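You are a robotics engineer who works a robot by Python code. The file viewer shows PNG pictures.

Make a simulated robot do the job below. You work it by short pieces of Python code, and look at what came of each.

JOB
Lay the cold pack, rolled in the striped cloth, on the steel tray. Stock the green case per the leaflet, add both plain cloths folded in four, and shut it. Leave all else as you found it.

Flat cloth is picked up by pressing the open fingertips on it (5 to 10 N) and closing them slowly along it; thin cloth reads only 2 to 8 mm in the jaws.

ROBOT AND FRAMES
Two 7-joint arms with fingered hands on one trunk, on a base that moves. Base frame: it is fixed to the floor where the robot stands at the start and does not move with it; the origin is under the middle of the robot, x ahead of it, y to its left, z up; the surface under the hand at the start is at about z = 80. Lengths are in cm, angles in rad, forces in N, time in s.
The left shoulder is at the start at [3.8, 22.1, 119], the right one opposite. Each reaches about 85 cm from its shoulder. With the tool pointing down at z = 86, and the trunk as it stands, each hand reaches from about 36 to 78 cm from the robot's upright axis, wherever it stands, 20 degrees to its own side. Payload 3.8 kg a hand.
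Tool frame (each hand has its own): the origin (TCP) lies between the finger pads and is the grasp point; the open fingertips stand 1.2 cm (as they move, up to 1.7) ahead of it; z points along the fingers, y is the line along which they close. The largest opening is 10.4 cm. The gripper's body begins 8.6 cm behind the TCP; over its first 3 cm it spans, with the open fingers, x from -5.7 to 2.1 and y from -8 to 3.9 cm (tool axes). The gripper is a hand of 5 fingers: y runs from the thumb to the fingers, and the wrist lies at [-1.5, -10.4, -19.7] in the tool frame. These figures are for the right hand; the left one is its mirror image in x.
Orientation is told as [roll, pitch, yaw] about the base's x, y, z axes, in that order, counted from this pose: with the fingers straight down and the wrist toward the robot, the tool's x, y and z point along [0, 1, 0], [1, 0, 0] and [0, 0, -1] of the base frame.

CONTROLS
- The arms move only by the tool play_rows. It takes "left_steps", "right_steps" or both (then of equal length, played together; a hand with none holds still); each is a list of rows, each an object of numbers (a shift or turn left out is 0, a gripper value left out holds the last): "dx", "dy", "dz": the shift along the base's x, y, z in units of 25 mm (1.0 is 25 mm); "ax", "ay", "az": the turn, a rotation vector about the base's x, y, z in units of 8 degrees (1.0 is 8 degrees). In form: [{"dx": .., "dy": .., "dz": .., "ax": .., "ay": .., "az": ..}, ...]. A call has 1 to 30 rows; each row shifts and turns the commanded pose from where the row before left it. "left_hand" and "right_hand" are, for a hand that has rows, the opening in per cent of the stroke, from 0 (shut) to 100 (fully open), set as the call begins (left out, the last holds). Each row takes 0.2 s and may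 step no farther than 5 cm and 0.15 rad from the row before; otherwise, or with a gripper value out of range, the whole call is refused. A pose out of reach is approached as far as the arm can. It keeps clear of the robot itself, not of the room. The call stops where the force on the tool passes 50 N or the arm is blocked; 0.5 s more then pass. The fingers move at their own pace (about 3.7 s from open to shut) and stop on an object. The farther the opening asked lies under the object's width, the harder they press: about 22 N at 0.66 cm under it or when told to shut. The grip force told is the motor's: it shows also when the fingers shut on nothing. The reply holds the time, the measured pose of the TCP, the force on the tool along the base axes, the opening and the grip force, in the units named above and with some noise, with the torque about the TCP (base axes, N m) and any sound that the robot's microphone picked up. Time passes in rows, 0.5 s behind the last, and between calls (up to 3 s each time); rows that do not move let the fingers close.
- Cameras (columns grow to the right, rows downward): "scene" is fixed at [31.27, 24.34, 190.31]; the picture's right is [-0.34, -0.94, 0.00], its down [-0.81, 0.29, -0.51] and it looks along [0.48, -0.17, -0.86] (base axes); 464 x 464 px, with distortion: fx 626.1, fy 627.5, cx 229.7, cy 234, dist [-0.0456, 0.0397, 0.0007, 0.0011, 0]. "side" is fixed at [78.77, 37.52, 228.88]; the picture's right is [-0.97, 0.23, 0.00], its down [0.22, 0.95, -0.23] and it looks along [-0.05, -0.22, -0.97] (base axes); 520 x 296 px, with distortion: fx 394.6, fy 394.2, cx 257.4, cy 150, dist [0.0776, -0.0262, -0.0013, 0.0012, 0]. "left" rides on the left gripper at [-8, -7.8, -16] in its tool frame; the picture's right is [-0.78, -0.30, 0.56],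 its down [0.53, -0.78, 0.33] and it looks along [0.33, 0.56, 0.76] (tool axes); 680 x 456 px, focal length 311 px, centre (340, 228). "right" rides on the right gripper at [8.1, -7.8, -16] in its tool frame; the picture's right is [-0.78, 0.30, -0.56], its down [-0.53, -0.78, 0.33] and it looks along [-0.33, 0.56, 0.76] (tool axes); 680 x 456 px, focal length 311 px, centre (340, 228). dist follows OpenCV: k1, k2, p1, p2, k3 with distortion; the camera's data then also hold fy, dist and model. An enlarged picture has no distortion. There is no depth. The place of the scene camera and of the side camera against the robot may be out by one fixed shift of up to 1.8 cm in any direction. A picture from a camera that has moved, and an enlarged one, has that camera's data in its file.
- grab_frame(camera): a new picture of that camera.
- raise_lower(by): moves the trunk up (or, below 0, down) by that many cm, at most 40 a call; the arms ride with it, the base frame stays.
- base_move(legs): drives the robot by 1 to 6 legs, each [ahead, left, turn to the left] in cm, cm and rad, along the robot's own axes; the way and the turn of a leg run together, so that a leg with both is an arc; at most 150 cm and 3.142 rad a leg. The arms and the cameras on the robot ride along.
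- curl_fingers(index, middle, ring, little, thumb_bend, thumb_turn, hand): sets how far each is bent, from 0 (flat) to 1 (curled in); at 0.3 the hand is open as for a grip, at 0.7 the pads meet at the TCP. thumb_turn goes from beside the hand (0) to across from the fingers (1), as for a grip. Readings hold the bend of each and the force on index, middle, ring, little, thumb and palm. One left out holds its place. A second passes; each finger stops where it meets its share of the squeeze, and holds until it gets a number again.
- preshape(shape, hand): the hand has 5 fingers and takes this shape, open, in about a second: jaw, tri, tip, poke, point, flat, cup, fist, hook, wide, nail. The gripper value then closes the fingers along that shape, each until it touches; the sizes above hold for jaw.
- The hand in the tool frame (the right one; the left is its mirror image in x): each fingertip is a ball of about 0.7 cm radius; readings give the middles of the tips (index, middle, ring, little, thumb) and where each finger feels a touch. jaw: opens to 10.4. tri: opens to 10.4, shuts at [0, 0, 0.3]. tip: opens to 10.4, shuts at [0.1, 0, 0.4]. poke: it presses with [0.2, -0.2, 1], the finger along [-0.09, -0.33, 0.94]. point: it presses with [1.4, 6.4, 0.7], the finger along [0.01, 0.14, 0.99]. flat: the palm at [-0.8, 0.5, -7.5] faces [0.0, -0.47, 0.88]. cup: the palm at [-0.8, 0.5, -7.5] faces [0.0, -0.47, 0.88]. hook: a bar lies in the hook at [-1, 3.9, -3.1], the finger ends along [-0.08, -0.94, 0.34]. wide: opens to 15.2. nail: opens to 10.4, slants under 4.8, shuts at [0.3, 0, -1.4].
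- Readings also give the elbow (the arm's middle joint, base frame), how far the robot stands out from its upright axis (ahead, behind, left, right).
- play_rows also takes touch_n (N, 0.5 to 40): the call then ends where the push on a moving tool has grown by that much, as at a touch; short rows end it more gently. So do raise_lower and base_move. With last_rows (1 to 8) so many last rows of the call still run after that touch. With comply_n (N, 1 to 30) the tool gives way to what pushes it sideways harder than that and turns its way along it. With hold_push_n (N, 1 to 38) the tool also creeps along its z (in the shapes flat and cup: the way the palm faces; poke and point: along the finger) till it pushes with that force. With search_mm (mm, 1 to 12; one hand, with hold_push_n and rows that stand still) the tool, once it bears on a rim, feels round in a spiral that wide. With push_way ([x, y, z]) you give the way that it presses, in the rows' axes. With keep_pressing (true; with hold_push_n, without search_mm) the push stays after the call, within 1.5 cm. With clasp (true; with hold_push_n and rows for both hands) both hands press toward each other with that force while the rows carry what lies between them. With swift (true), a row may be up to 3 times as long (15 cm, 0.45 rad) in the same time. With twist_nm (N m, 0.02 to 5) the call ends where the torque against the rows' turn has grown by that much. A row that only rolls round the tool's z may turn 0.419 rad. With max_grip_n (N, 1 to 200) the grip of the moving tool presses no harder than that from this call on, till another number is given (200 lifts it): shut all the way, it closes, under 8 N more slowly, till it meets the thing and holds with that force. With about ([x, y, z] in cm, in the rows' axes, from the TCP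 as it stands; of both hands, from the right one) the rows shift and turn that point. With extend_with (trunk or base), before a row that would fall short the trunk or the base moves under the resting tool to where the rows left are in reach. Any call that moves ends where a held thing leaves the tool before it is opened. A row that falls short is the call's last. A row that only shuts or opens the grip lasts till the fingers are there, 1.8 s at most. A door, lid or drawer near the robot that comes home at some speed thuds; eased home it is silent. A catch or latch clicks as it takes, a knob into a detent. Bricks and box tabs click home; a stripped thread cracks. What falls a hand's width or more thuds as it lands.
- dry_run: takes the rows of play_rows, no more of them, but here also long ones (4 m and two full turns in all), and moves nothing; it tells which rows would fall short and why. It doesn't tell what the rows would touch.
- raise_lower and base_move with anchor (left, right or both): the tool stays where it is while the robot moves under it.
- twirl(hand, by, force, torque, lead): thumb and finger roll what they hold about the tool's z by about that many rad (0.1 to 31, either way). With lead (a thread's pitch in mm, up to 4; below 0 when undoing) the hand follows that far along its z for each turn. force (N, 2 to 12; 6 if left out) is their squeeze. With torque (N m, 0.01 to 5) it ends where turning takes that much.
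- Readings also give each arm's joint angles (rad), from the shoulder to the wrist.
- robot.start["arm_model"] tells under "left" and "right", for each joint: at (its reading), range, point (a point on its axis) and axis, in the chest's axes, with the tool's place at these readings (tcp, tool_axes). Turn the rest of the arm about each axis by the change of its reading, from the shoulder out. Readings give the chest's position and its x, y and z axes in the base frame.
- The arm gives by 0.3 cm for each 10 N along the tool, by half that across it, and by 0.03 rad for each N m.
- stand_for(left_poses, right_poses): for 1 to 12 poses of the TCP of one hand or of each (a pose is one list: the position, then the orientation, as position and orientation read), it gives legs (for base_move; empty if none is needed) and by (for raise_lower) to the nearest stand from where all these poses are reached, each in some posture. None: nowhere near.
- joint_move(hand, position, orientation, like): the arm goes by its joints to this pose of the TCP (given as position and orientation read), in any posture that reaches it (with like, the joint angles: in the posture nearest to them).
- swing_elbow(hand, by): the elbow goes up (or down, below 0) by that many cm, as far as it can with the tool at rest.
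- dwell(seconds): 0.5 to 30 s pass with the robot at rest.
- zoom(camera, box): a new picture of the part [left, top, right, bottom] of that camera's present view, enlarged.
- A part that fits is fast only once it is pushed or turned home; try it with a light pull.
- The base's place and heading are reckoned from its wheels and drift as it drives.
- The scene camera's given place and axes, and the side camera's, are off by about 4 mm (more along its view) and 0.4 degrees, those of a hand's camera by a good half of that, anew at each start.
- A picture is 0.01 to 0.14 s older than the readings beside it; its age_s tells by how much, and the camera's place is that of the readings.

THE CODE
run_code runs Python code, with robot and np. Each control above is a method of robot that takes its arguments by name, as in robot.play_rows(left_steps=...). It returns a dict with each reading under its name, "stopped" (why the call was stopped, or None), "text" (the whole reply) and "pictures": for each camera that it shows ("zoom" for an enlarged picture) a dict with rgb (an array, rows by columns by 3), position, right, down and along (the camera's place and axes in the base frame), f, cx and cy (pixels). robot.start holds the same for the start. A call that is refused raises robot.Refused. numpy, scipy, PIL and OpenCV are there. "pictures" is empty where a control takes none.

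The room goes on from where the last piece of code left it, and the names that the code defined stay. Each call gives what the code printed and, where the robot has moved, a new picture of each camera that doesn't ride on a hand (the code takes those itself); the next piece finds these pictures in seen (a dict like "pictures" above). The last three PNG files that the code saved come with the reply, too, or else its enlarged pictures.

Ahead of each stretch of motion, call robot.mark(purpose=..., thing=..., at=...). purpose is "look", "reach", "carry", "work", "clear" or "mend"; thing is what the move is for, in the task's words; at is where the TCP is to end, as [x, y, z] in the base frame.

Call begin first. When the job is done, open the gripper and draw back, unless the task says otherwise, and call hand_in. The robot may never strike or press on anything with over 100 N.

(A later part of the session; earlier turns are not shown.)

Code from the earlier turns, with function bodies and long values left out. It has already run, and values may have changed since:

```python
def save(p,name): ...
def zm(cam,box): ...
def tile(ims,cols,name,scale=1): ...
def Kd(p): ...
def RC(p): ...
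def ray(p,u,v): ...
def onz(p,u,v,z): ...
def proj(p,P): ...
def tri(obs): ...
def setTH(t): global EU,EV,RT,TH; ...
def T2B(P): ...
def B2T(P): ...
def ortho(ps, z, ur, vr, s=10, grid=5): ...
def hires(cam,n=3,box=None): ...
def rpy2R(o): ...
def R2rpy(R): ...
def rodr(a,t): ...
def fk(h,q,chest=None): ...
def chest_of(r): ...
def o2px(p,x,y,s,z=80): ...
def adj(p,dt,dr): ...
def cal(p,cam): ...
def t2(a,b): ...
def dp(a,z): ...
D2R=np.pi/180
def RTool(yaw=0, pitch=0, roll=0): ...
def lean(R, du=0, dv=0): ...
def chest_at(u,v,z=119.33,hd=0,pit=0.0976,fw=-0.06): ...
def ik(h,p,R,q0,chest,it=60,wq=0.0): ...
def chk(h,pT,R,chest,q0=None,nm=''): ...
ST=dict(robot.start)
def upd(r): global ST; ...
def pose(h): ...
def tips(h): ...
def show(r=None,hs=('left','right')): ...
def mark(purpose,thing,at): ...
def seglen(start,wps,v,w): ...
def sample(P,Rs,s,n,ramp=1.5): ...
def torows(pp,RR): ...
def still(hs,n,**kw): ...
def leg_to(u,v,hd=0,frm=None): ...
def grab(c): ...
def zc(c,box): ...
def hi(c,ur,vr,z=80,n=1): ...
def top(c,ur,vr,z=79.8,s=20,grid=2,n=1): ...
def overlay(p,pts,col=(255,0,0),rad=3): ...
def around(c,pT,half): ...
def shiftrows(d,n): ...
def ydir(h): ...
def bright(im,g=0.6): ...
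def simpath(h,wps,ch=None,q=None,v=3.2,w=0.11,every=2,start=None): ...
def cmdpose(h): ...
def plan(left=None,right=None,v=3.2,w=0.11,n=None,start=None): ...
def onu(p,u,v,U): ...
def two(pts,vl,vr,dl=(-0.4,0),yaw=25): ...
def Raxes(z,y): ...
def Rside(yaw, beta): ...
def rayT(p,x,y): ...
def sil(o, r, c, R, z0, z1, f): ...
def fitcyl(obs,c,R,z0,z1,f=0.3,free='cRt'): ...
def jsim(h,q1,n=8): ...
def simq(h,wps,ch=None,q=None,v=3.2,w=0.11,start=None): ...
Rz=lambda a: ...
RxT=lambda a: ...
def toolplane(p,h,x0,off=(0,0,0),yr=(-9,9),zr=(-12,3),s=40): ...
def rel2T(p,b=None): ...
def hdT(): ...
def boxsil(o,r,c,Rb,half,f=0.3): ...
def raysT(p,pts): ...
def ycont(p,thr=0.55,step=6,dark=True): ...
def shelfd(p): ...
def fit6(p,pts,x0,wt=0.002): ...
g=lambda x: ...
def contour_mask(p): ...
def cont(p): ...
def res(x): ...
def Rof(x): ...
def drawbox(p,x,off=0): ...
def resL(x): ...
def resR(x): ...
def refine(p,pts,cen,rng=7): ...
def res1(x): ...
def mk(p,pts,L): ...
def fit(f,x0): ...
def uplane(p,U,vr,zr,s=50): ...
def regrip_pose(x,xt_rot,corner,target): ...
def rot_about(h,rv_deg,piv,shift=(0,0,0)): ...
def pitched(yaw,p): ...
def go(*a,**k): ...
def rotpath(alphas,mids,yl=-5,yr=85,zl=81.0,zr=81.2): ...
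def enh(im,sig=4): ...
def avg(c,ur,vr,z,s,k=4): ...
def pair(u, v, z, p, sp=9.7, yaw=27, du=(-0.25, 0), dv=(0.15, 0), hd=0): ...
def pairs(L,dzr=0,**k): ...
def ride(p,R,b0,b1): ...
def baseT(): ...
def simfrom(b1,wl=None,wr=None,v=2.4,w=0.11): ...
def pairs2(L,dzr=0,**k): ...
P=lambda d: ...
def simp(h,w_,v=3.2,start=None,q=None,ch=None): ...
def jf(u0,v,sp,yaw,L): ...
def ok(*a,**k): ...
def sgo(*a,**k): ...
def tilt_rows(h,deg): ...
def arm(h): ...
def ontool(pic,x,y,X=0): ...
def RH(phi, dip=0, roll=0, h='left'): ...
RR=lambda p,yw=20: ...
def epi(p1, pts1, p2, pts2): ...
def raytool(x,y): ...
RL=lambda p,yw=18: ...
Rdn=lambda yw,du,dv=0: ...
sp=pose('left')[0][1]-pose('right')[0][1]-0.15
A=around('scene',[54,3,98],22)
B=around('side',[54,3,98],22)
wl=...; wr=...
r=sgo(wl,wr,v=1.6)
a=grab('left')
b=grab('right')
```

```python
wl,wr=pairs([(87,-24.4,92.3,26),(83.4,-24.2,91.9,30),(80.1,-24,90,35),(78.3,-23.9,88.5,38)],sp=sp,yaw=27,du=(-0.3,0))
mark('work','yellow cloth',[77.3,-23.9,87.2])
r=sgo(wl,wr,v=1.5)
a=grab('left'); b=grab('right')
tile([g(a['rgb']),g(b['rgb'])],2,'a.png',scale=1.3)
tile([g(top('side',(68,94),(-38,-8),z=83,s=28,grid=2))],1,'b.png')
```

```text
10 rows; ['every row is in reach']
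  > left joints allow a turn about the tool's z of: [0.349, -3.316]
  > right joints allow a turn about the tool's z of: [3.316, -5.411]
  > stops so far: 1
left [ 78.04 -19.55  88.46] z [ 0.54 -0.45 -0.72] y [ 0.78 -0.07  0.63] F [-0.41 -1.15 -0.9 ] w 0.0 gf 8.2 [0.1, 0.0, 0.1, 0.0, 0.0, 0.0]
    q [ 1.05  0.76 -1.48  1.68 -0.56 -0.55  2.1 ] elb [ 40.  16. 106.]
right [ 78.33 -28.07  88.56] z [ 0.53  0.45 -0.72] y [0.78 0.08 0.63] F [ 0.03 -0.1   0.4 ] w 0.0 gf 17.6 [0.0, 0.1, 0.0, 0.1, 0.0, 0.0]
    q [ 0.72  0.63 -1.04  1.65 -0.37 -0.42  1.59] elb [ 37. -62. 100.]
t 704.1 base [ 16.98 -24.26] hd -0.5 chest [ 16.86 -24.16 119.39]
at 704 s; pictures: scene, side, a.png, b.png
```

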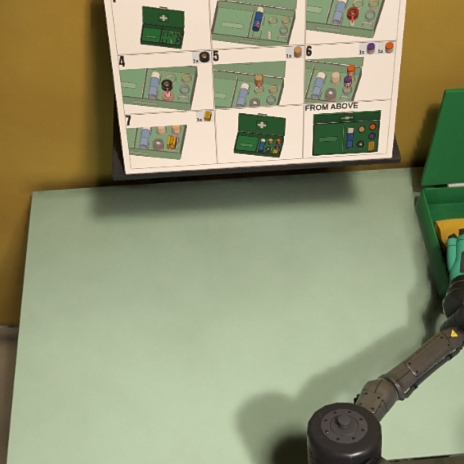

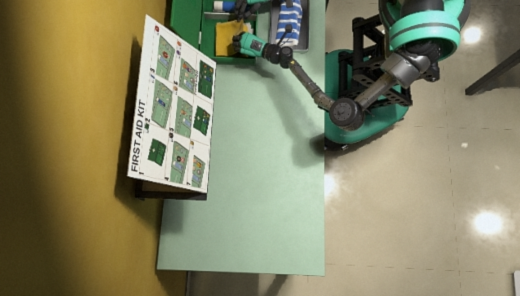

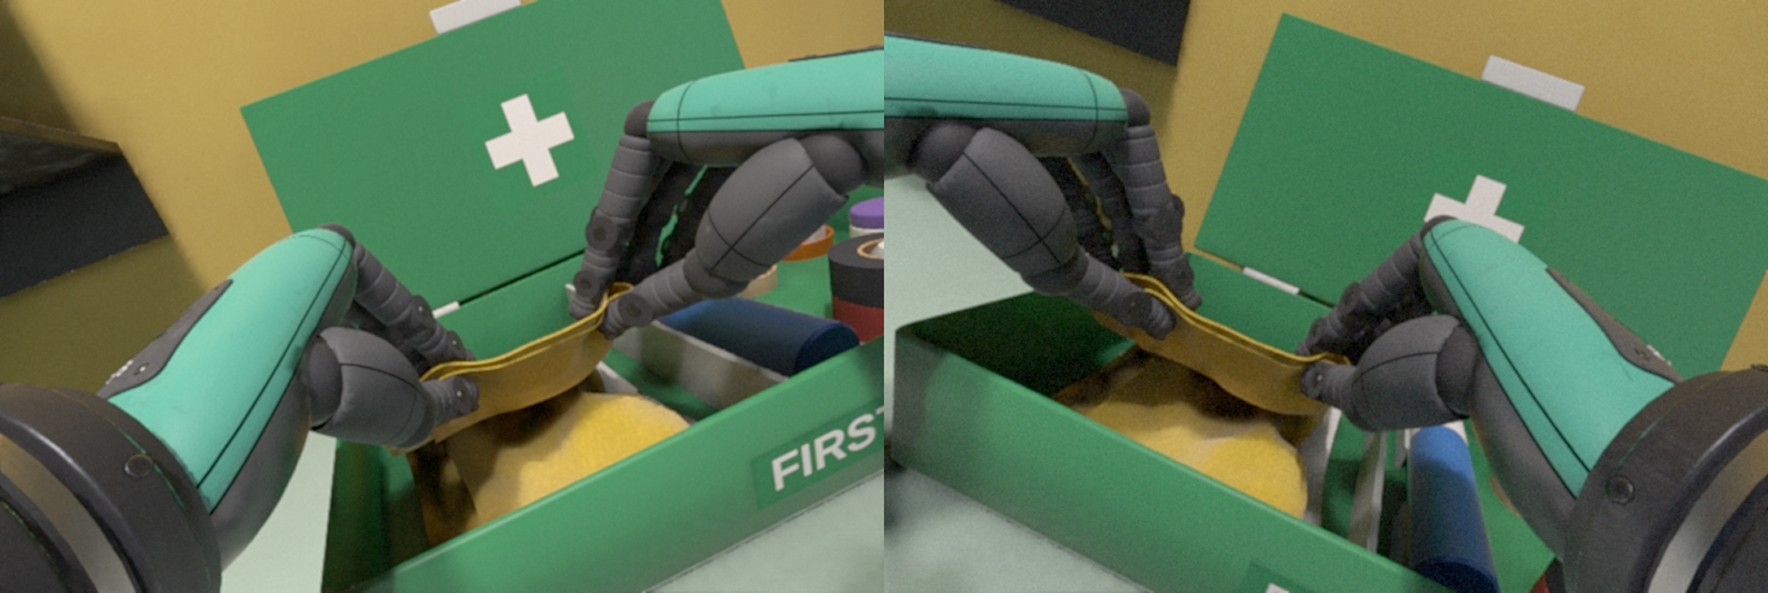

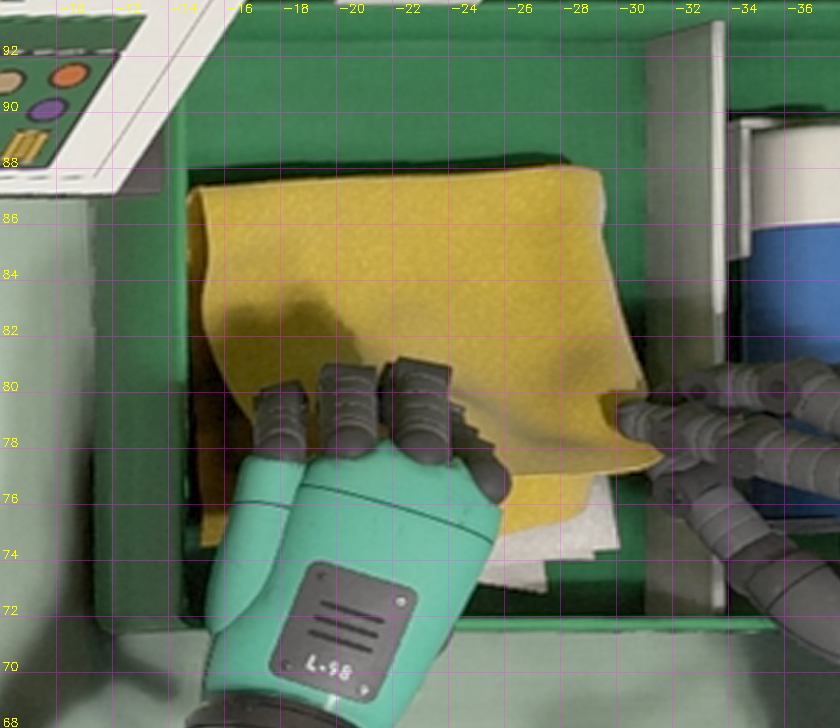

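```python
wl,wr=pairs([(77.7,-23.8,87.2,39)],sp=sp,yaw=27,du=(-0.3,0))
r=sgo(wl,wr,v=0.6,touch_n=6,quiet=True); print(r['stopped'],ST['left_finger forces'],ST['right_finger forces'])
mark('clear','yellow cloth',[72,-24,95])
r=upd(robot.play_rows(left_steps=shiftrows([-0.5,0,0.6],5),right_steps=shiftrows([-0.5,0,0.6],5),left_hand=26,right_hand=26)); show(r)
wl,wr=pairs([(75.2,-23.8,90,37),(71.5,-23.8,95,32)],sp=11.5,yaw=27)
r=sgo(wl,wr,v=1.6)
a=grab('left'); b=grab('right')
tile([g(a['rgb']),g(b['rgb'])],2,'a.png',scale=1.3)
tile([g(top('side',(68,94),(-38,-8),z=83,s=28,grid=2))],1,'b.png')
```

```text
4 rows; ['every row is in reach']
None [0.0, 0.0, 0.0, 0.0, 0.1, 0.1] [0.1, 0.0, 0.0, 0.0, 0.1, 0.1]
  > left joints allow a turn about the tool's z of: [0.349, -3.316]
  > right joints allow a turn about the tool's z of: [3.316, -5.411]
  > stops so far: 1
left [ 76.81 -19.49  87.79] z [ 0.55 -0.45 -0.71] y [ 0.76 -0.08  0.64] F [-0.63 -1.11 -0.9 ] w 2.75 gf 0.0 [0.0, 0.1, 0.0, 0.0, 0.0, 0.0]
    q [ 1.02  0.78 -1.49  1.71 -0.64 -0.57  2.14] elb [ 40.  16. 106.]
right [ 77.15 -27.9   87.7 ] z [ 0.55  0.45 -0.71] y [0.76 0.08 0.64] F [0.  0.  0.2] w 2.75 gf 0.0 [0.0, 0.0, 0.0, 0.0, 0.0, 0.0]
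    q [ 0.65  0.62 -0.99  1.67 -0.46 -0.41  1.61] elb [ 35. -61.  99.]
t 706.7 base [ 16.98 -24.26] hd -0.5 chest [ 16.85 -24.16 119.4 ]
8 rows; ['every row is in reach']
  > left joints allow a turn about the tool's z of: [5.585, -2.269]
  > right joints allow a turn about the tool's z of: [2.269, -5.585]
  > stops so far: 1
left [ 71.25 -17.83  95.04] z [ 0.46 -0.45 -0.77] y [ 0.83 -0.08  0.55] F [-0.32 -0.71 -0.9 ] w 2.75 gf 0.1 [0.0, 0.1, 0.0, 0.0, 0.1, 0.0]
    q [ 1.24  1.   -1.57  2.08 -0.17 -0.68  1.89] elb [ 38.  21. 112.]
right [ 71.5  -29.56  95.08] z [ 0.46  0.45 -0.77] y [0.84 0.08 0.54] F [0.41 0.01 0.2 ] w 2.75 gf 0.0 [0.0, 0.0, 0.0, 0.1, 0.0, 0.1]
    q [ 0.8   0.88 -1.08  2.06 -0.02 -0.67  1.47] elb [ 35. -67. 104.]
t 708.9 base [ 16.98 -24.26] hd -0.5 chest [ 16.85 -24.15 119.42]
at 709 s; pictures: scene, side, a.png, b.png
```

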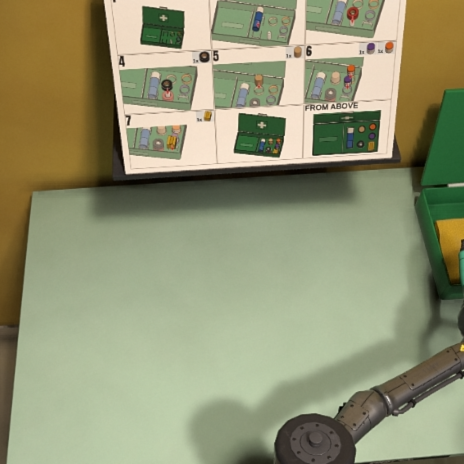

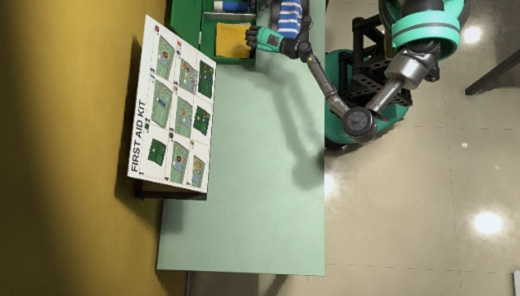

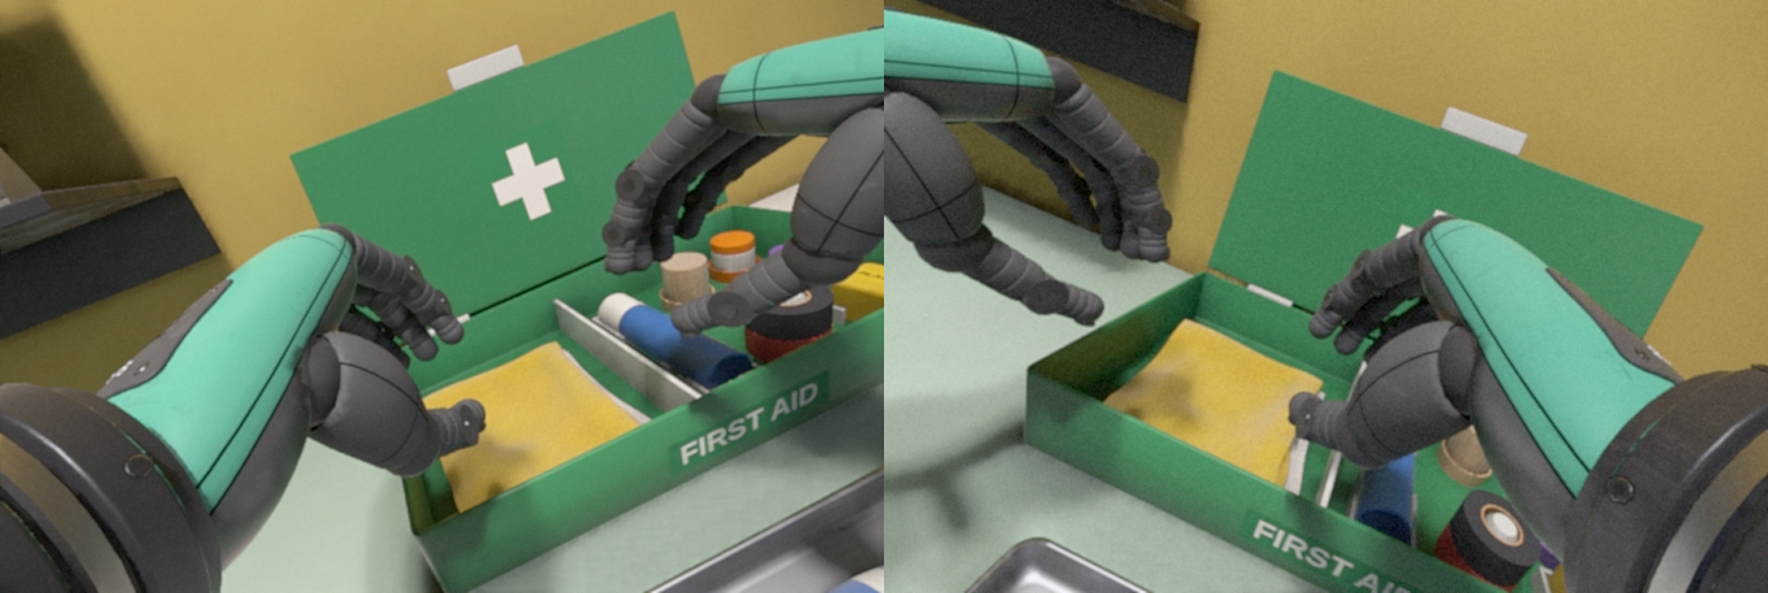

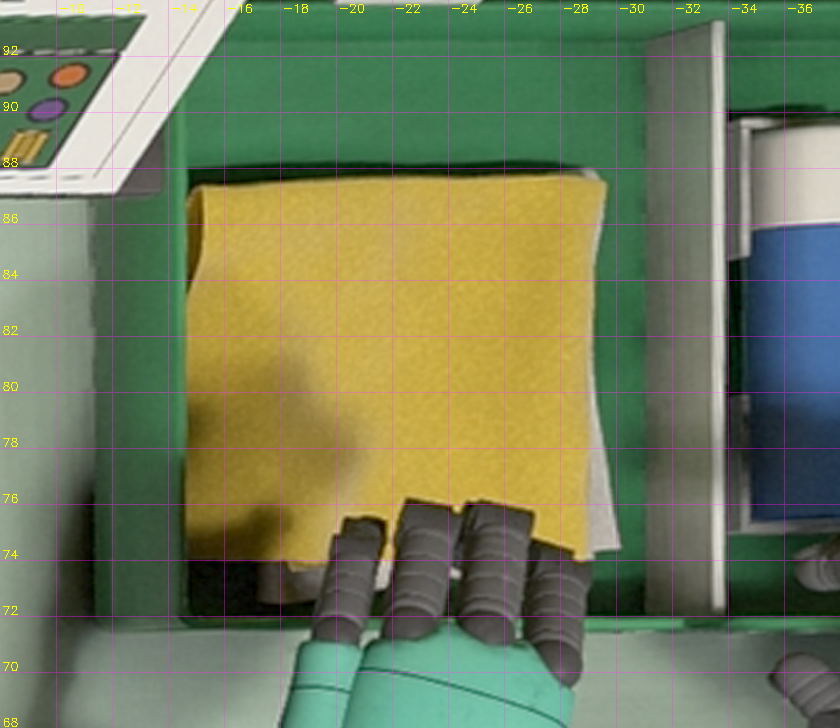

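```python
def T2(pl,pr):
    X,e=tri([(a,pl[0]/1.3,pl[1]/1.3),(b,(pr[0]-884)/1.3,pr[1]/1.3)]); return B2T(X).round(1),e
print('yellow far right',T2((557,342),(1322,380)))
print('lid TL',T2((290,155),(1276,70)),'lid TR',T2((675,11),(1703,226)))
print('tab TL',T2((447,70),(1449,107)),'tab TR',T2((518,45),(1527,135)),'tab BL',T2((454,91),(1441,128)),'tab BR',T2((524,66),(1520,156)))
print('hinge R end',T2((468,317),(1292,303)))
print('rim front-left',T2((413,537),(1029,370)))
c1=zc('left',[420,140,680,330]); c2=zc('right',[440,280,680,456]); lf=zc('scene',[115,0,410,180])
tile([g(c1['rgb']),lf['rgb']],2,'a.png',scale=1.6)
t1=zc('left',[310,10,430,100]); t2=zc('right',[400,60,520,150]); tile([g(t1['rgb']),g(t2['rgb'])],2,'b.png')
```

```text
yellow far right (array([ 88. , -29.5,  82.6]), [0.6, 0.6])
lid TL (array([101.8, -12.1, 107.4]), [0.34, 0.34]) lid TR (array([ 99.2, -56.1, 107.3]), [0.55, 0.55])
tab TL (array([101.2, -30.6, 109.6]), [0.37, 0.37]) tab TR (array([100.5, -38.5, 109.5]), [0.45, 0.45]) tab BL (array([101.2, -30.7, 107.6]), [0.41, 0.41]) tab BR (array([101.2, -39. , 107.6]), [0.54, 0.54])
hinge R end (array([ 95.4, -23. ,  85.4]), [0.61, 0.61])
rim front-left (array([ 72.9, -12.1,  84.8]), [0.46, 0.46])
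at 709 s; pictures: b.png
```

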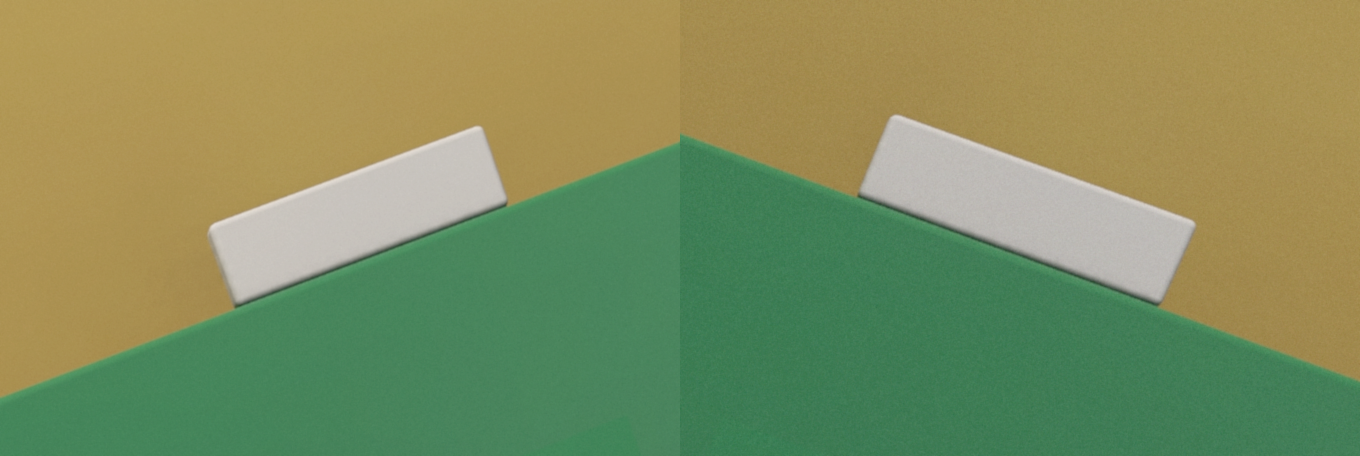

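```python
tile([g(c1['rgb']),lf['rgb']],2,'a.png',scale=1.4)
s1=zc('side',[140,0,260,70]); s2=zc('scene',[380,70,464,200])
tile([g(s1['rgb']),g(s2['rgb'])],2,'b.png',scale=1.8)
```

```text
at 709 s; pictures: a.png, b.png
```

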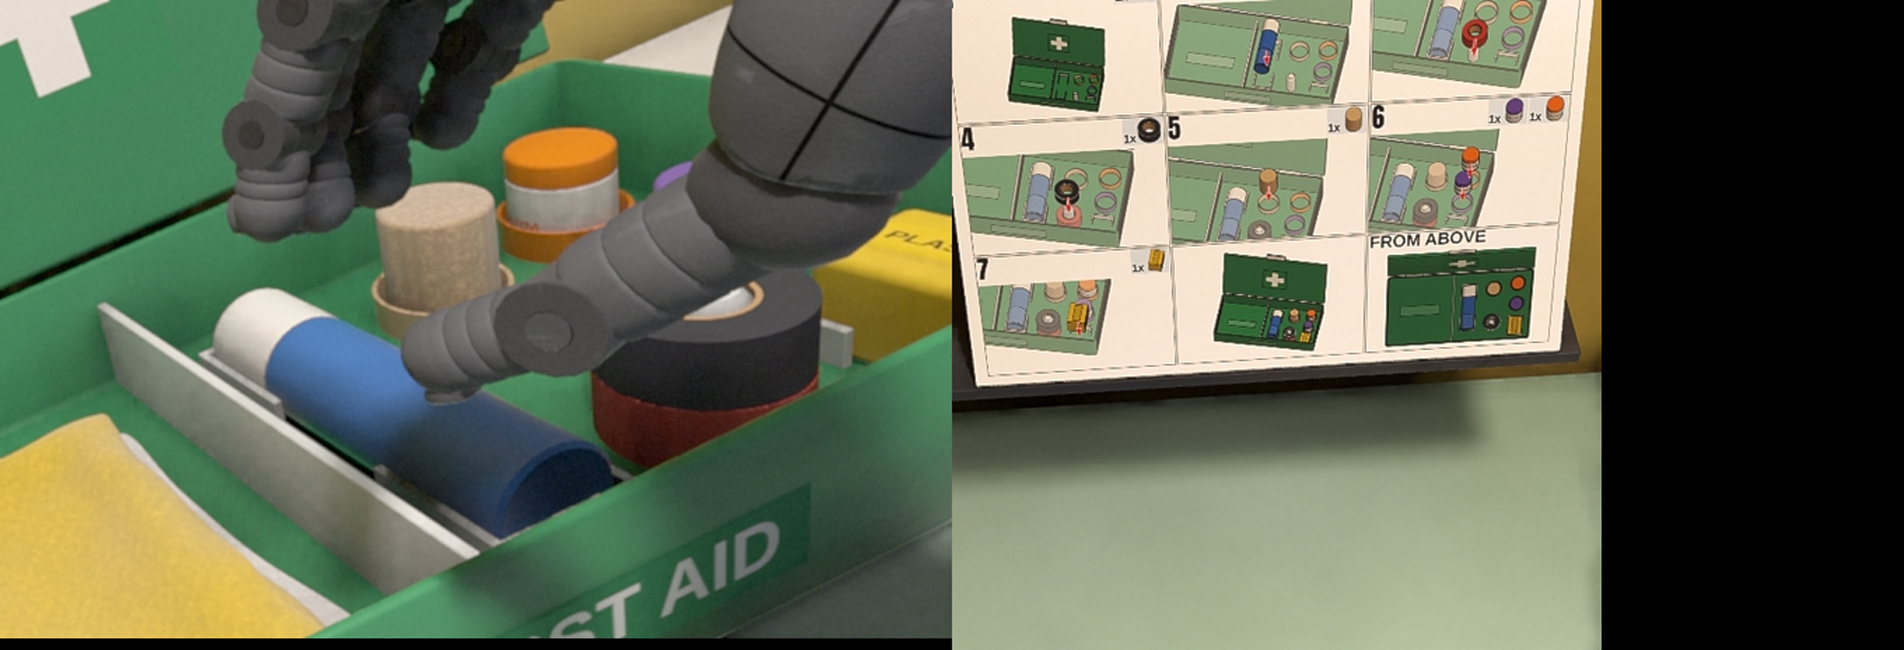

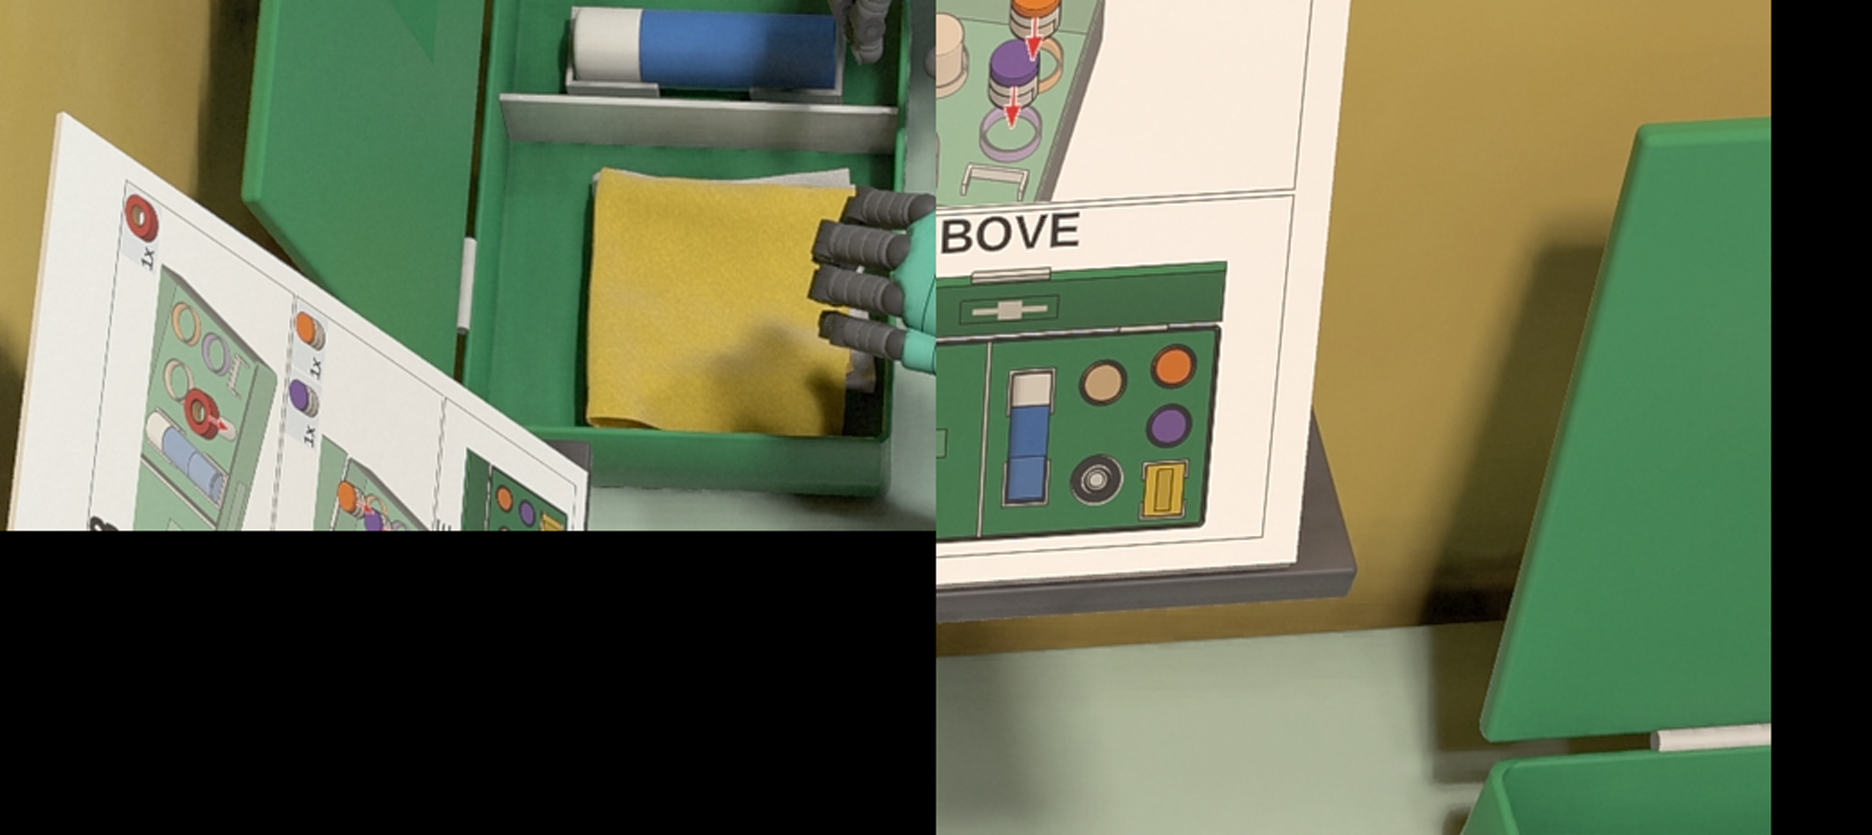

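```python
def TT(obs):
    X,e=tri(obs); return B2T(X).round(1),e
print('lid top inner',TT([(s1,259/1.8,203/1.8),(s2,1640/1.8-520,138/1.8)]))
print('lid top outer',TT([(s1,244/1.8,196/1.8),(s2,1638/1.8-520,127/1.8)]))
print('hinge left end',TT([(s1,462/1.8,328/1.8),(s2,1657/1.8-520,740/1.8)]))
print('rim back-left',B2T(onz(s2,1505/1.8-520,768/1.8,86)),'rim front-left',B2T(onz(s1,886/1.8,437/1.8,86)))
print('shelf back',[B2T(onz(s2,1312/1.8-520,408/1.8,z)).round(1) for z in (109,110,111)],'front',[B2T(onz(s2,1356/1.8-520,570/1.8,z)).round(1) for z in (109,110,111)], B2T(onz(s1,591/1.8,443/1.8,110.5)).round(1))
print('bracket',T2((220,252),(1187,102)),T2((178,178),(1198,22)))
print(tips('left'),tips('right')[4]); tp=tips('right')[4]; print(B2T(onz(s1,870/1.8,48/1.8,tp[2]+0.3)))
for c_,pts in ((a,[(413,537),(290,155)]),(b,[(1029-884,370),(1276-884,70)])):
    print(B2T(onz(c_,pts[0][0]/1.3,pts[0][1]/1.3,86)).round(1), onu(c_,pts[1][0]/1.3,pts[1][1]/1.3,98.5).round(1))
```

```text
lid top inner (array([ 98.9, -12.4, 108. ]), [0.06, 0.06])
lid top outer (array([ 99.6, -12.8, 107.7]), [0.06, 0.06])
hinge left end (array([ 93.6, -18.2,  86.3]), [0.01, 0.01])
rim back-left [ 93.09 -13.35  86.  ] rim front-left [ 71.6  -13.18  86.  ]
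shelf back [array([ 89.3,  -1.1, 109. ]), array([ 88.5,  -0.7, 110. ]), array([ 87.7,  -0.3, 111. ])] front [array([ 84.1,  -1.1, 109. ]), array([ 83.3,  -0.7, 110. ]), array([ 82.6,  -0.3, 111. ])] [ 83.2  -0.3 110.5]
bracket (array([109. ,   1.5, 100.2]), [0.45, 0.45]) (array([106.5,   0.4, 109.4]), [0.41, 0.41])
[[ 73.   -18.7   96.06]
 [ 73.51 -17.18  95.46]
 [ 73.9  -15.53  95.31]
 [ 73.86 -13.79  95.81]
 [ 69.53 -17.81  93.64]] [ 69.82 -29.56  93.6 ]
[ 73.06 -30.2   93.9 ]
[ 71.3 -12.5  86. ] [ 98.5 -12.5 106.9]
[ 72.4 -12.9  86. ] [ 98.5 -13.4 107.6]
at 709 s; pictures: none, as the robot has not moved
```

```python
P={c:grab(c) for c in('left','right','scene','side')}
show()
tile([g(P['left']['rgb']),g(P['right']['rgb'])],2,'a.png',1.4)
tile([g(P['scene']['rgb']),g(P['side']['rgb'])],2,'b.png',1.8)
print(ST.keys())
```

```text
left [ 71.25 -17.83  95.04] z [ 0.46 -0.45 -0.77] y [ 0.83 -0.08  0.55] F [-0.32 -0.71 -0.9 ] w 2.75 gf 0.1 [0.0, 0.1, 0.0, 0.0, 0.1, 0.0]
    q [ 1.24  1.   -1.57  2.08 -0.17 -0.68  1.89] elb [ 38.  21. 112.]
right [ 71.5  -29.56  95.08] z [ 0.46  0.45 -0.77] y [0.84 0.08 0.54] F [0.41 0.01 0.2 ] w 2.75 gf 0.0 [0.0, 0.0, 0.0, 0.1, 0.0, 0.1]
    q [ 0.8   0.88 -1.08  2.06 -0.02 -0.67  1.47] elb [ 35. -67. 104.]
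t 708.9 base [ 16.98 -24.26] hd -0.5 chest [ 16.85 -24.15 119.42]
dict_keys(['stopped', 'text', 'clock', 'left_position', 'left_orientation', 'left_contact_force', 'left_ft_torque', 'left_grip_width', 'left_grip_force', 'left_shape', 'left_bend', 'left_finger forces', 'left_fingertips', 'left_joint angles', 'left_elbow', 'right_position', 'right_orientation', 'right_contact_force', 'right_ft_torque', 'right_grip_width', 'right_grip_force', 'right_shape', 'right_bend', 'right_finger forces', 'right_fingertips', 'right_joint angles', 'right_elbow', 'trunk travel left (down, up)', 'robot x, y, heading', 'stands out', 'chest position', 'chest axes', 'pictures', 'arm_model', "left joints allow a turn about the tool's z of", "right joints allow a turn about the tool's z of", 'left_mean force', 'left_touch', 'right_mean force', 'stopped in row 5 (left hand)', 'right_touch', 'stopped in row 4 (right hand)', 'stopped in row 5 (right hand)', 'left hand out of reach, approached as far as the arm can', 'stopped in row 10 (left hand)', 'stopped in row 7 (right hand)', 'stops so far', 'stopped in leg 1', 'stopped in row 6 (right hand)', 'stopped in row 9 (left hand)', 'stopped in row 3 (left hand)', 'stopped in row 7 (left hand)', 'right hand out of reach, approached as far as the arm can'])
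at 709 s; pictures: a.png, b.png
```

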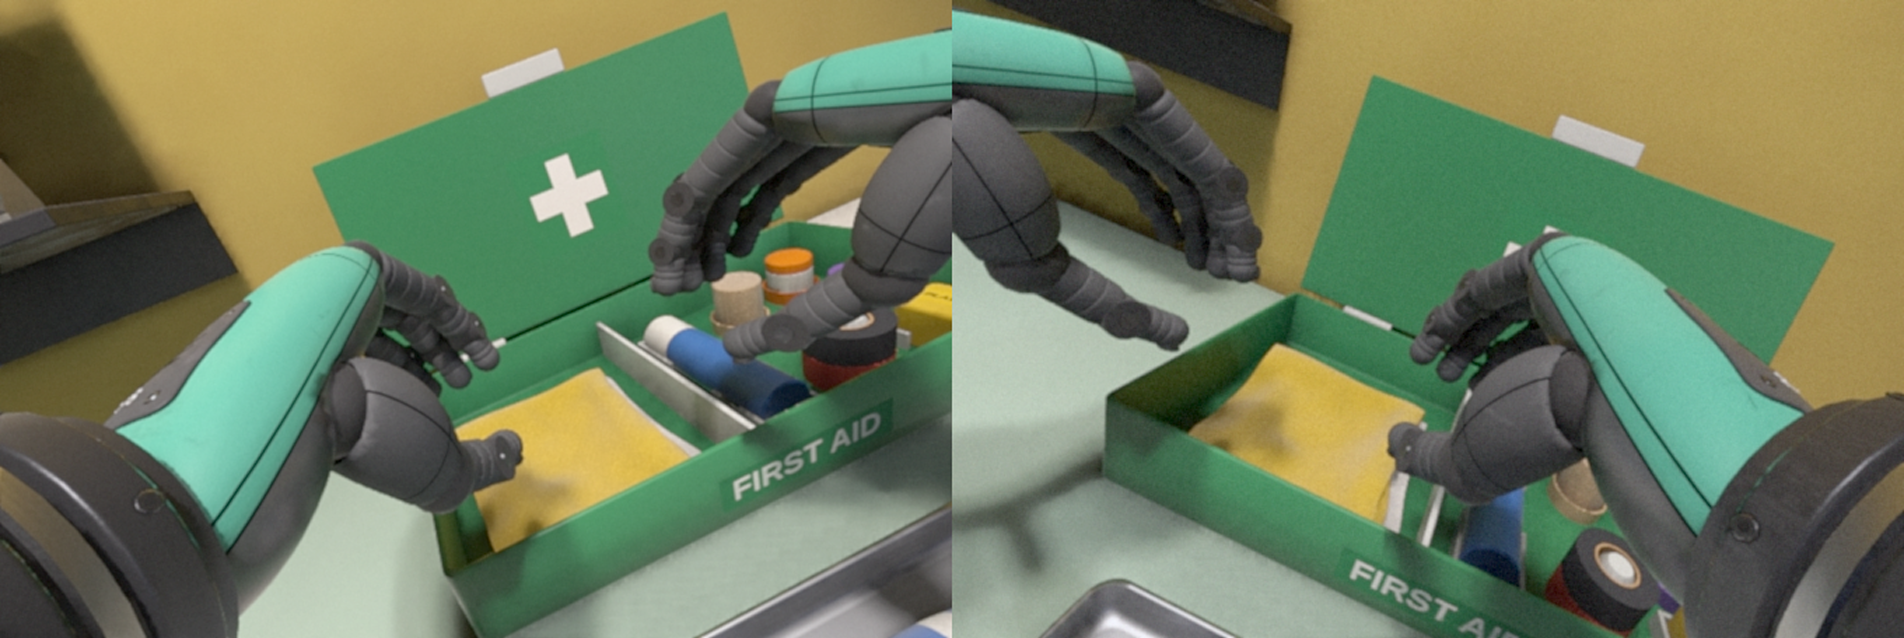

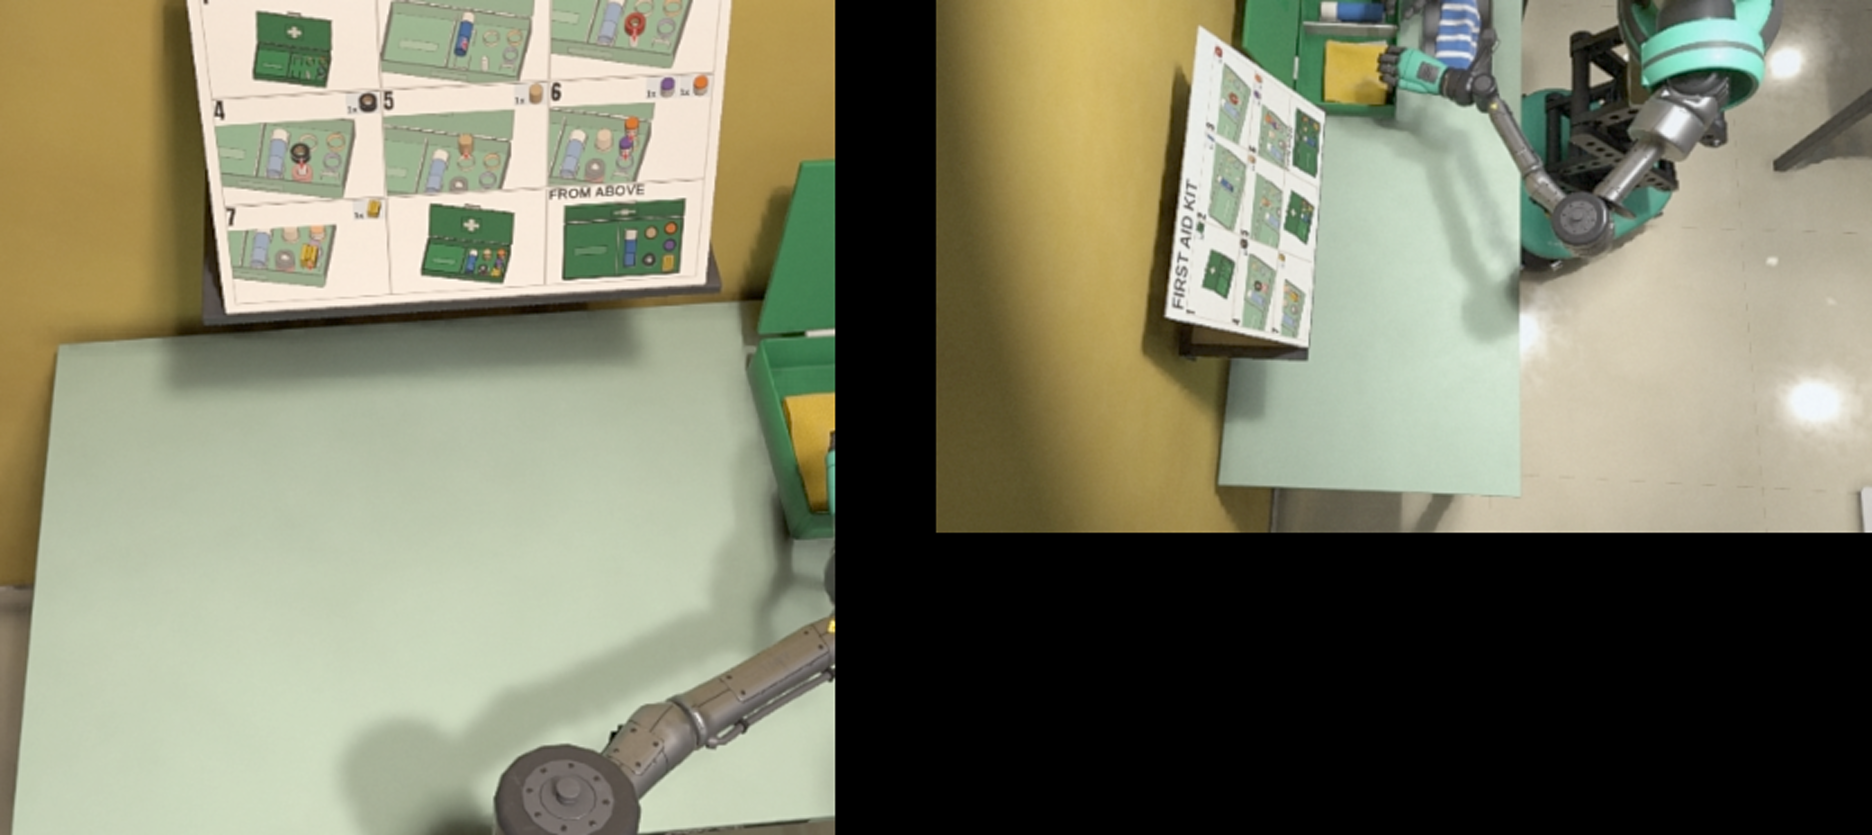

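```python
zl=zc('left',[320,15,430,90]); zr=zc('right',[410,65,520,140])
zl2=zc('left',[430,20,680,290])
tile([g(zl['rgb']),g(zr['rgb'])],2,'a.png',1.2)
tile([g(zl2['rgb'])],1,'b.png',1.4)
print(zl['rgb'].shape,zr['rgb'].shape,zl2['rgb'].shape)
for c in('left','right'): print(c,B2T(P[c]['position']),B2T(P[c]['along']))
im=top('side',(46,76),(-30,-10),z=85,s=30,grid=2)
tile([np.asarray(im)],1,'c.png')
print(np.array(ST['right_fingertips']))
```

```text
(456, 680, 3) (456, 680, 3) (456, 680, 3)
left [ 54.83 -17.2  105.69] [ 0.92 -0.09 -0.39]
right [ 55.31 -30.16 105.69] [ 0.91  0.09 -0.39]
[[ 0.62  2.08  0.38]
 [-1.11  2.12  0.38]
 [-2.79  2.16 -0.02]
 [-4.36  2.26 -1.22]
 [ 0.01 -2.21  0.36]]
at 709 s; pictures: a.png, b.png, c.png
```

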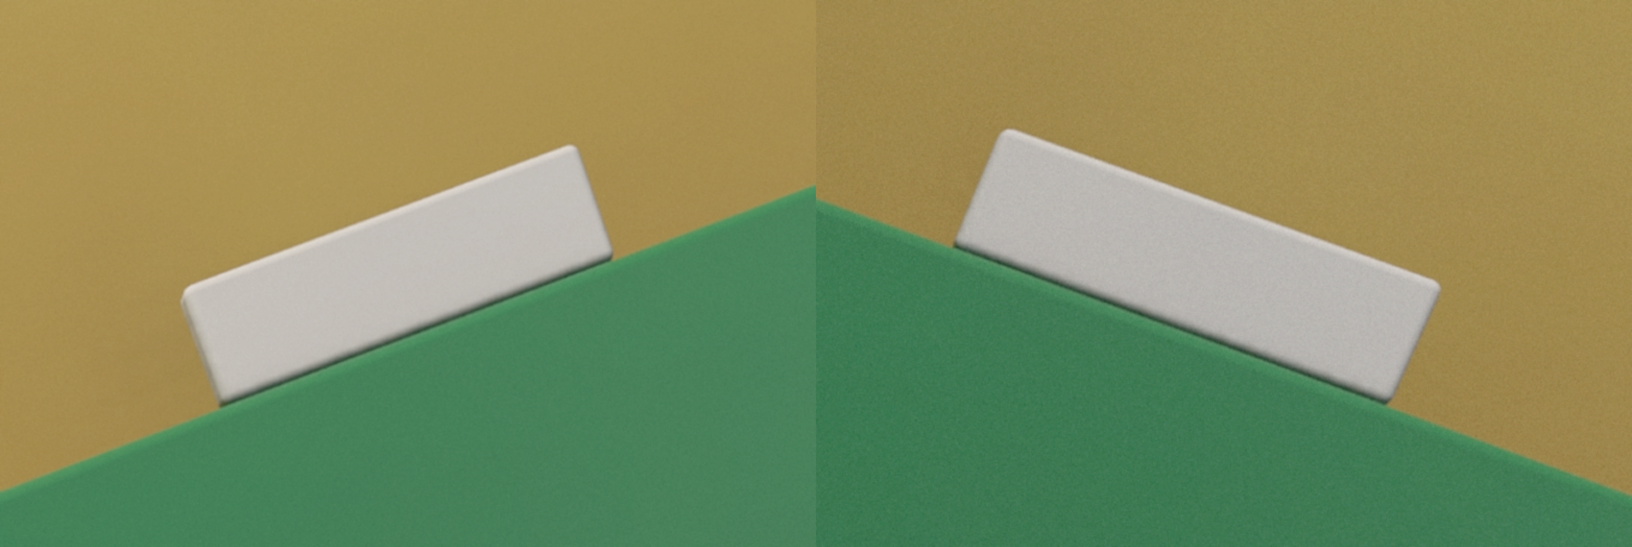

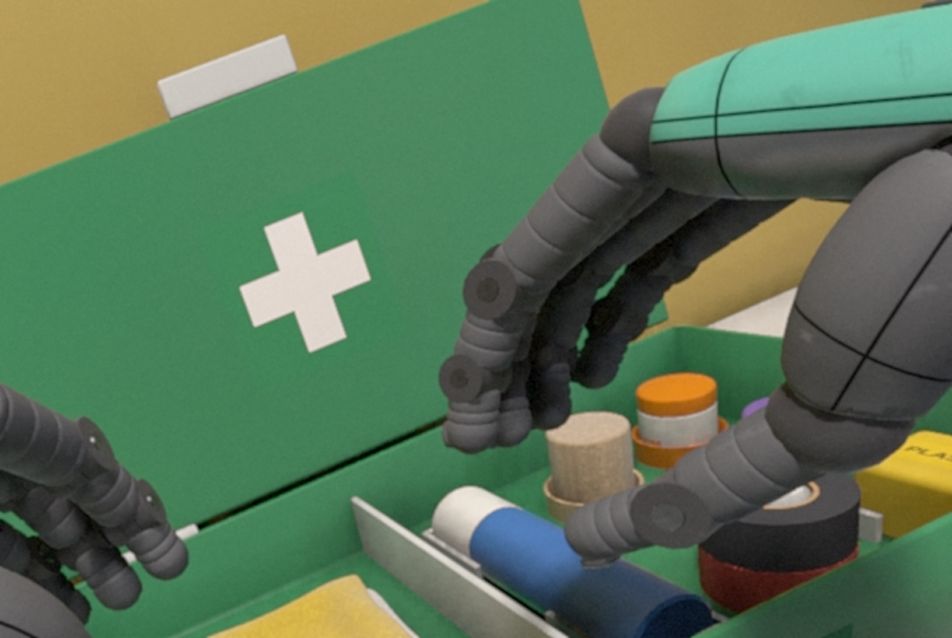

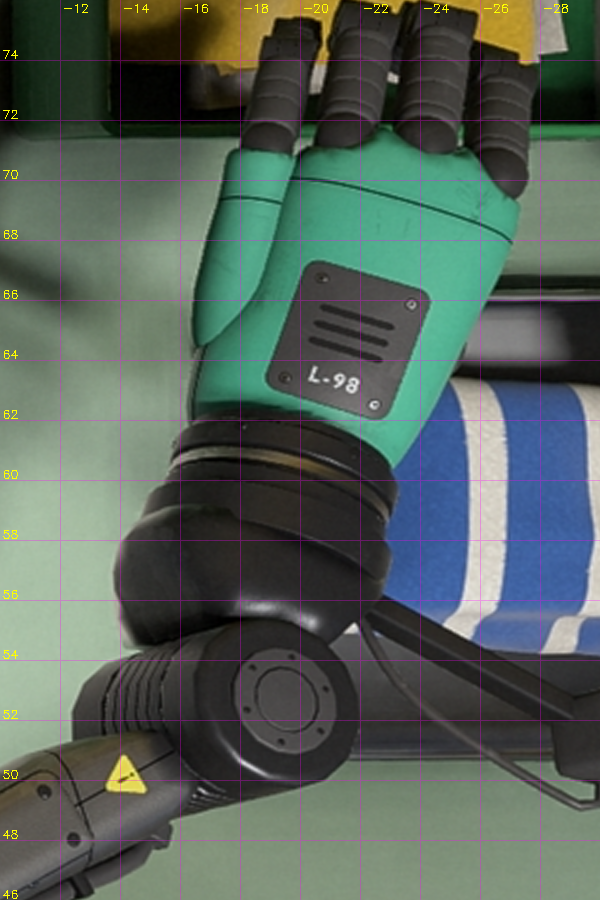

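```python
np.set_printoptions(precision=2,suppress=True)
pR,RR=pose('right')
def ontool(p,x,y,X):
    o,r=ray(p,x,y); o=RR.T@(o-T2B(pR)); r=RR.T@r; return o+r*(X-o[0])/r[0]
for nm,(x,y),X in [('idx tip',(470,428),0.62),('DIP cap',(460,377),1.5),('PIP cap',(488,288),1.7),('MCP',(645,130),1.2),('th tip',(595,530),0.0),('th IP cap',(663,516),1.1),('th MP',(835,420),0.3),('th IP low',(680,546),0),('th MP low',(880,468),0),('palm',(740,198),1.5)]:
    print(nm,ontool(zl2,x/1.4,y/1.4,X))
L={'tl':(184,290),'tr':(574,143),'bl':(221,403),'br':(613,256)}; R_={'tl':(1005-816,127),'tr':(1441-816,285),'bl':(954-816,243),'br':(1390-816,401)}
for k in L:
    X,e=tri([(zl,L[k][0]/1.2,L[k][1]/1.2),(zr,R_[k][0]/1.2,R_[k][1]/1.2)]); print(k,B2T(X),e,'on u=99.3',onu(zl,L[k][0]/1.2,L[k][1]/1.2,99.3),onu(zr,R_[k][0]/1.2,R_[k][1]/1.2,99.3))
# lid corners
for nm,a,b in [('lid tl',(313,168),(1373-952,75)),('lid tr',(726,12),(1834-952,242))]:
    X,e=tri([(P['left'],a[0]/1.4,a[1]/1.4),(P['right'],b[0]/1.4,b[1]/1.4)]); print(nm,B2T(X),e,onu(P['left'],a[0]/1.4,a[1]/1.4,98.9),onu(P['right'],b[0]/1.4,b[1]/1.4,98.9))
```

```text
idx tip [0.62 1.77 0.77]
DIP cap [ 1.5   2.51 -0.64]
PIP cap [ 1.7   3.22 -3.06]
MCP [ 1.2   2.44 -7.53]
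th tip [ 0.  -2.5  0.7]
th IP cap [ 1.1  -3.56 -1.34]
th MP [ 0.3  -4.19 -4.76]
th IP low [ 0.   -4.1  -0.54]
th MP low [ 0.   -5.31 -4.44]
palm [ 1.5  -0.25 -7.35]
tl [101.23 -30.67 109.57] [0.43, 0.43] on u=99.3 [ 99.3  -30.07 108.99] [ 99.3  -30.68 109.82]
tr [101.   -38.66 109.56] [0.43, 0.43] on u=99.3 [ 99.3  -37.82 109.01] [ 99.3  -38.38 109.84]
bl [100.97 -30.65 107.54] [0.42, 0.42] on u=99.3 [ 99.3  -30.13 107.07] [ 99.3  -30.66 107.88]
br [100.58 -38.71 107.54] [0.47, 0.47] on u=99.3 [ 99.3  -38.06 107.03] [ 99.3  -38.51 107.94]
lid tl [101.25 -12.22 107.29] [0.39, 0.39] [ 98.9  -12.45 106.84] [ 98.9  -13.15 107.58]
lid tr [ 99.2  -56.06 107.34] [0.59, 0.59] [ 98.9  -55.69 106.74] [ 98.9  -55.98 107.91]
at 709 s; pictures: none, as the robot has not moved
```

```python
HG=np.array([93.6,86.3])
def lidpt(th,r,n):
    t=th*D2R; return HG+r*np.array([-np.cos(t),np.sin(t)])+n*np.array([np.sin(t),np.cos(t)])
def tolid(p,th):
    t=th*D2R; d=np.array(p)-HG; return np.array([d@[-np.cos(t),np.sin(t)],d@[np.sin(t),np.cos(t)]])
V0=-33.5
for pit in(30,35,40,45):
    R=RTool(0,pit,0)
    w_=[(np.array([88,V0,108.]),R),(np.array([96.5,V0,112.]),R),(np.array([100.3,V0,107.3]),R)]
    print(pit,ok(right=w_)); simp('right',w_)
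    simfrom((19.5,-22.5,-0.5),None,w_)
print(ST['trunk travel left (down, up)'],ST['stands out'])
```

```text
13 rows; ['every row is in reach']
30 True
right n 14 end [ 1.57  0.02 -1.14  0.45  0.51 -0.61  0.69] E 0.00 dq 0.24 mg [1.4  0.43 1.42 0.41 2.35 0.93 1.53] j6 -1.08..-0.61 wr [ 81.4 -35.  119.2] elb [ 50. -45. 117.]
right start [ 74.  -27.8  95.1] end [ 1.49  0.23 -1.15  0.82  0.45 -0.76  0.8 ] E 0.00 dq 0.13 margin [1.45 0.63 1.42 0.46 2.39 0.9  1.53] j6max -0.67 wr [ 81. -35. 119.] elb [ 52. -49. 115.]
13 rows; ['every row is in reach']
35 True
right n 14 end [ 1.5   0.11 -1.15  0.62  0.33 -0.61  0.87] E 0.00 dq 0.20 mg [1.46 0.51 1.42 0.46 2.51 0.96 1.53] j6 -1.04..-0.61 wr [ 80.4 -35.  117.5] elb [ 50. -47. 116.]
right start [ 74.  -27.8  95.1] end [ 1.44  0.27 -1.14  0.91  0.3  -0.72  0.92] E 0.00 dq 0.12 margin [1.5  0.67 1.43 0.46 2.52 0.93 1.53] j6max -0.67 wr [ 80. -35. 117.] elb [ 51. -50. 114.]
13 rows; ['every row is in reach']
40 True
right n 14 end [ 1.45  0.15 -1.13  0.72  0.13 -0.59  1.03] E 0.00 dq 0.18 mg [1.51 0.55 1.43 0.46 2.67 1.   1.53] j6 -1.01..-0.59 wr [ 79.6 -35.  115.7] elb [ 50. -48. 114.]
right start [ 74.  -27.8  95.1] end [ 1.39  0.29 -1.12  0.98  0.13 -0.69  1.04] E 0.00 dq 0.12 margin [1.55 0.69 1.44 0.46 2.66 0.97 1.53] j6max -0.67 wr [ 80. -35. 116.] elb [ 51. -51. 112.]
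13 rows; ['every row is in reach']
45 True
right n 14 end [ 1.39  0.17 -1.11  0.78 -0.07 -0.56  1.18] E 0.00 dq 0.18 mg [1.56 0.57 1.46 0.46 2.79 1.03 1.53] j6 -0.98..-0.56 wr [ 79.  -35.  113.9] elb [ 49. -49. 112.]
right start [ 74.  -27.8  95.1] end [ 1.34  0.31 -1.1   1.02 -0.05 -0.65  1.16] E 0.00 dq 0.11 margin [1.61 0.71 1.47 0.46 2.81 1.   1.53] j6max -0.65 wr [ 79. -35. 114.] elb [ 50. -51. 111.]
[-26.6, 19.0] [59.0, 39.0, 52.0, 50.0]
at 709 s; pictures: scene, side
```

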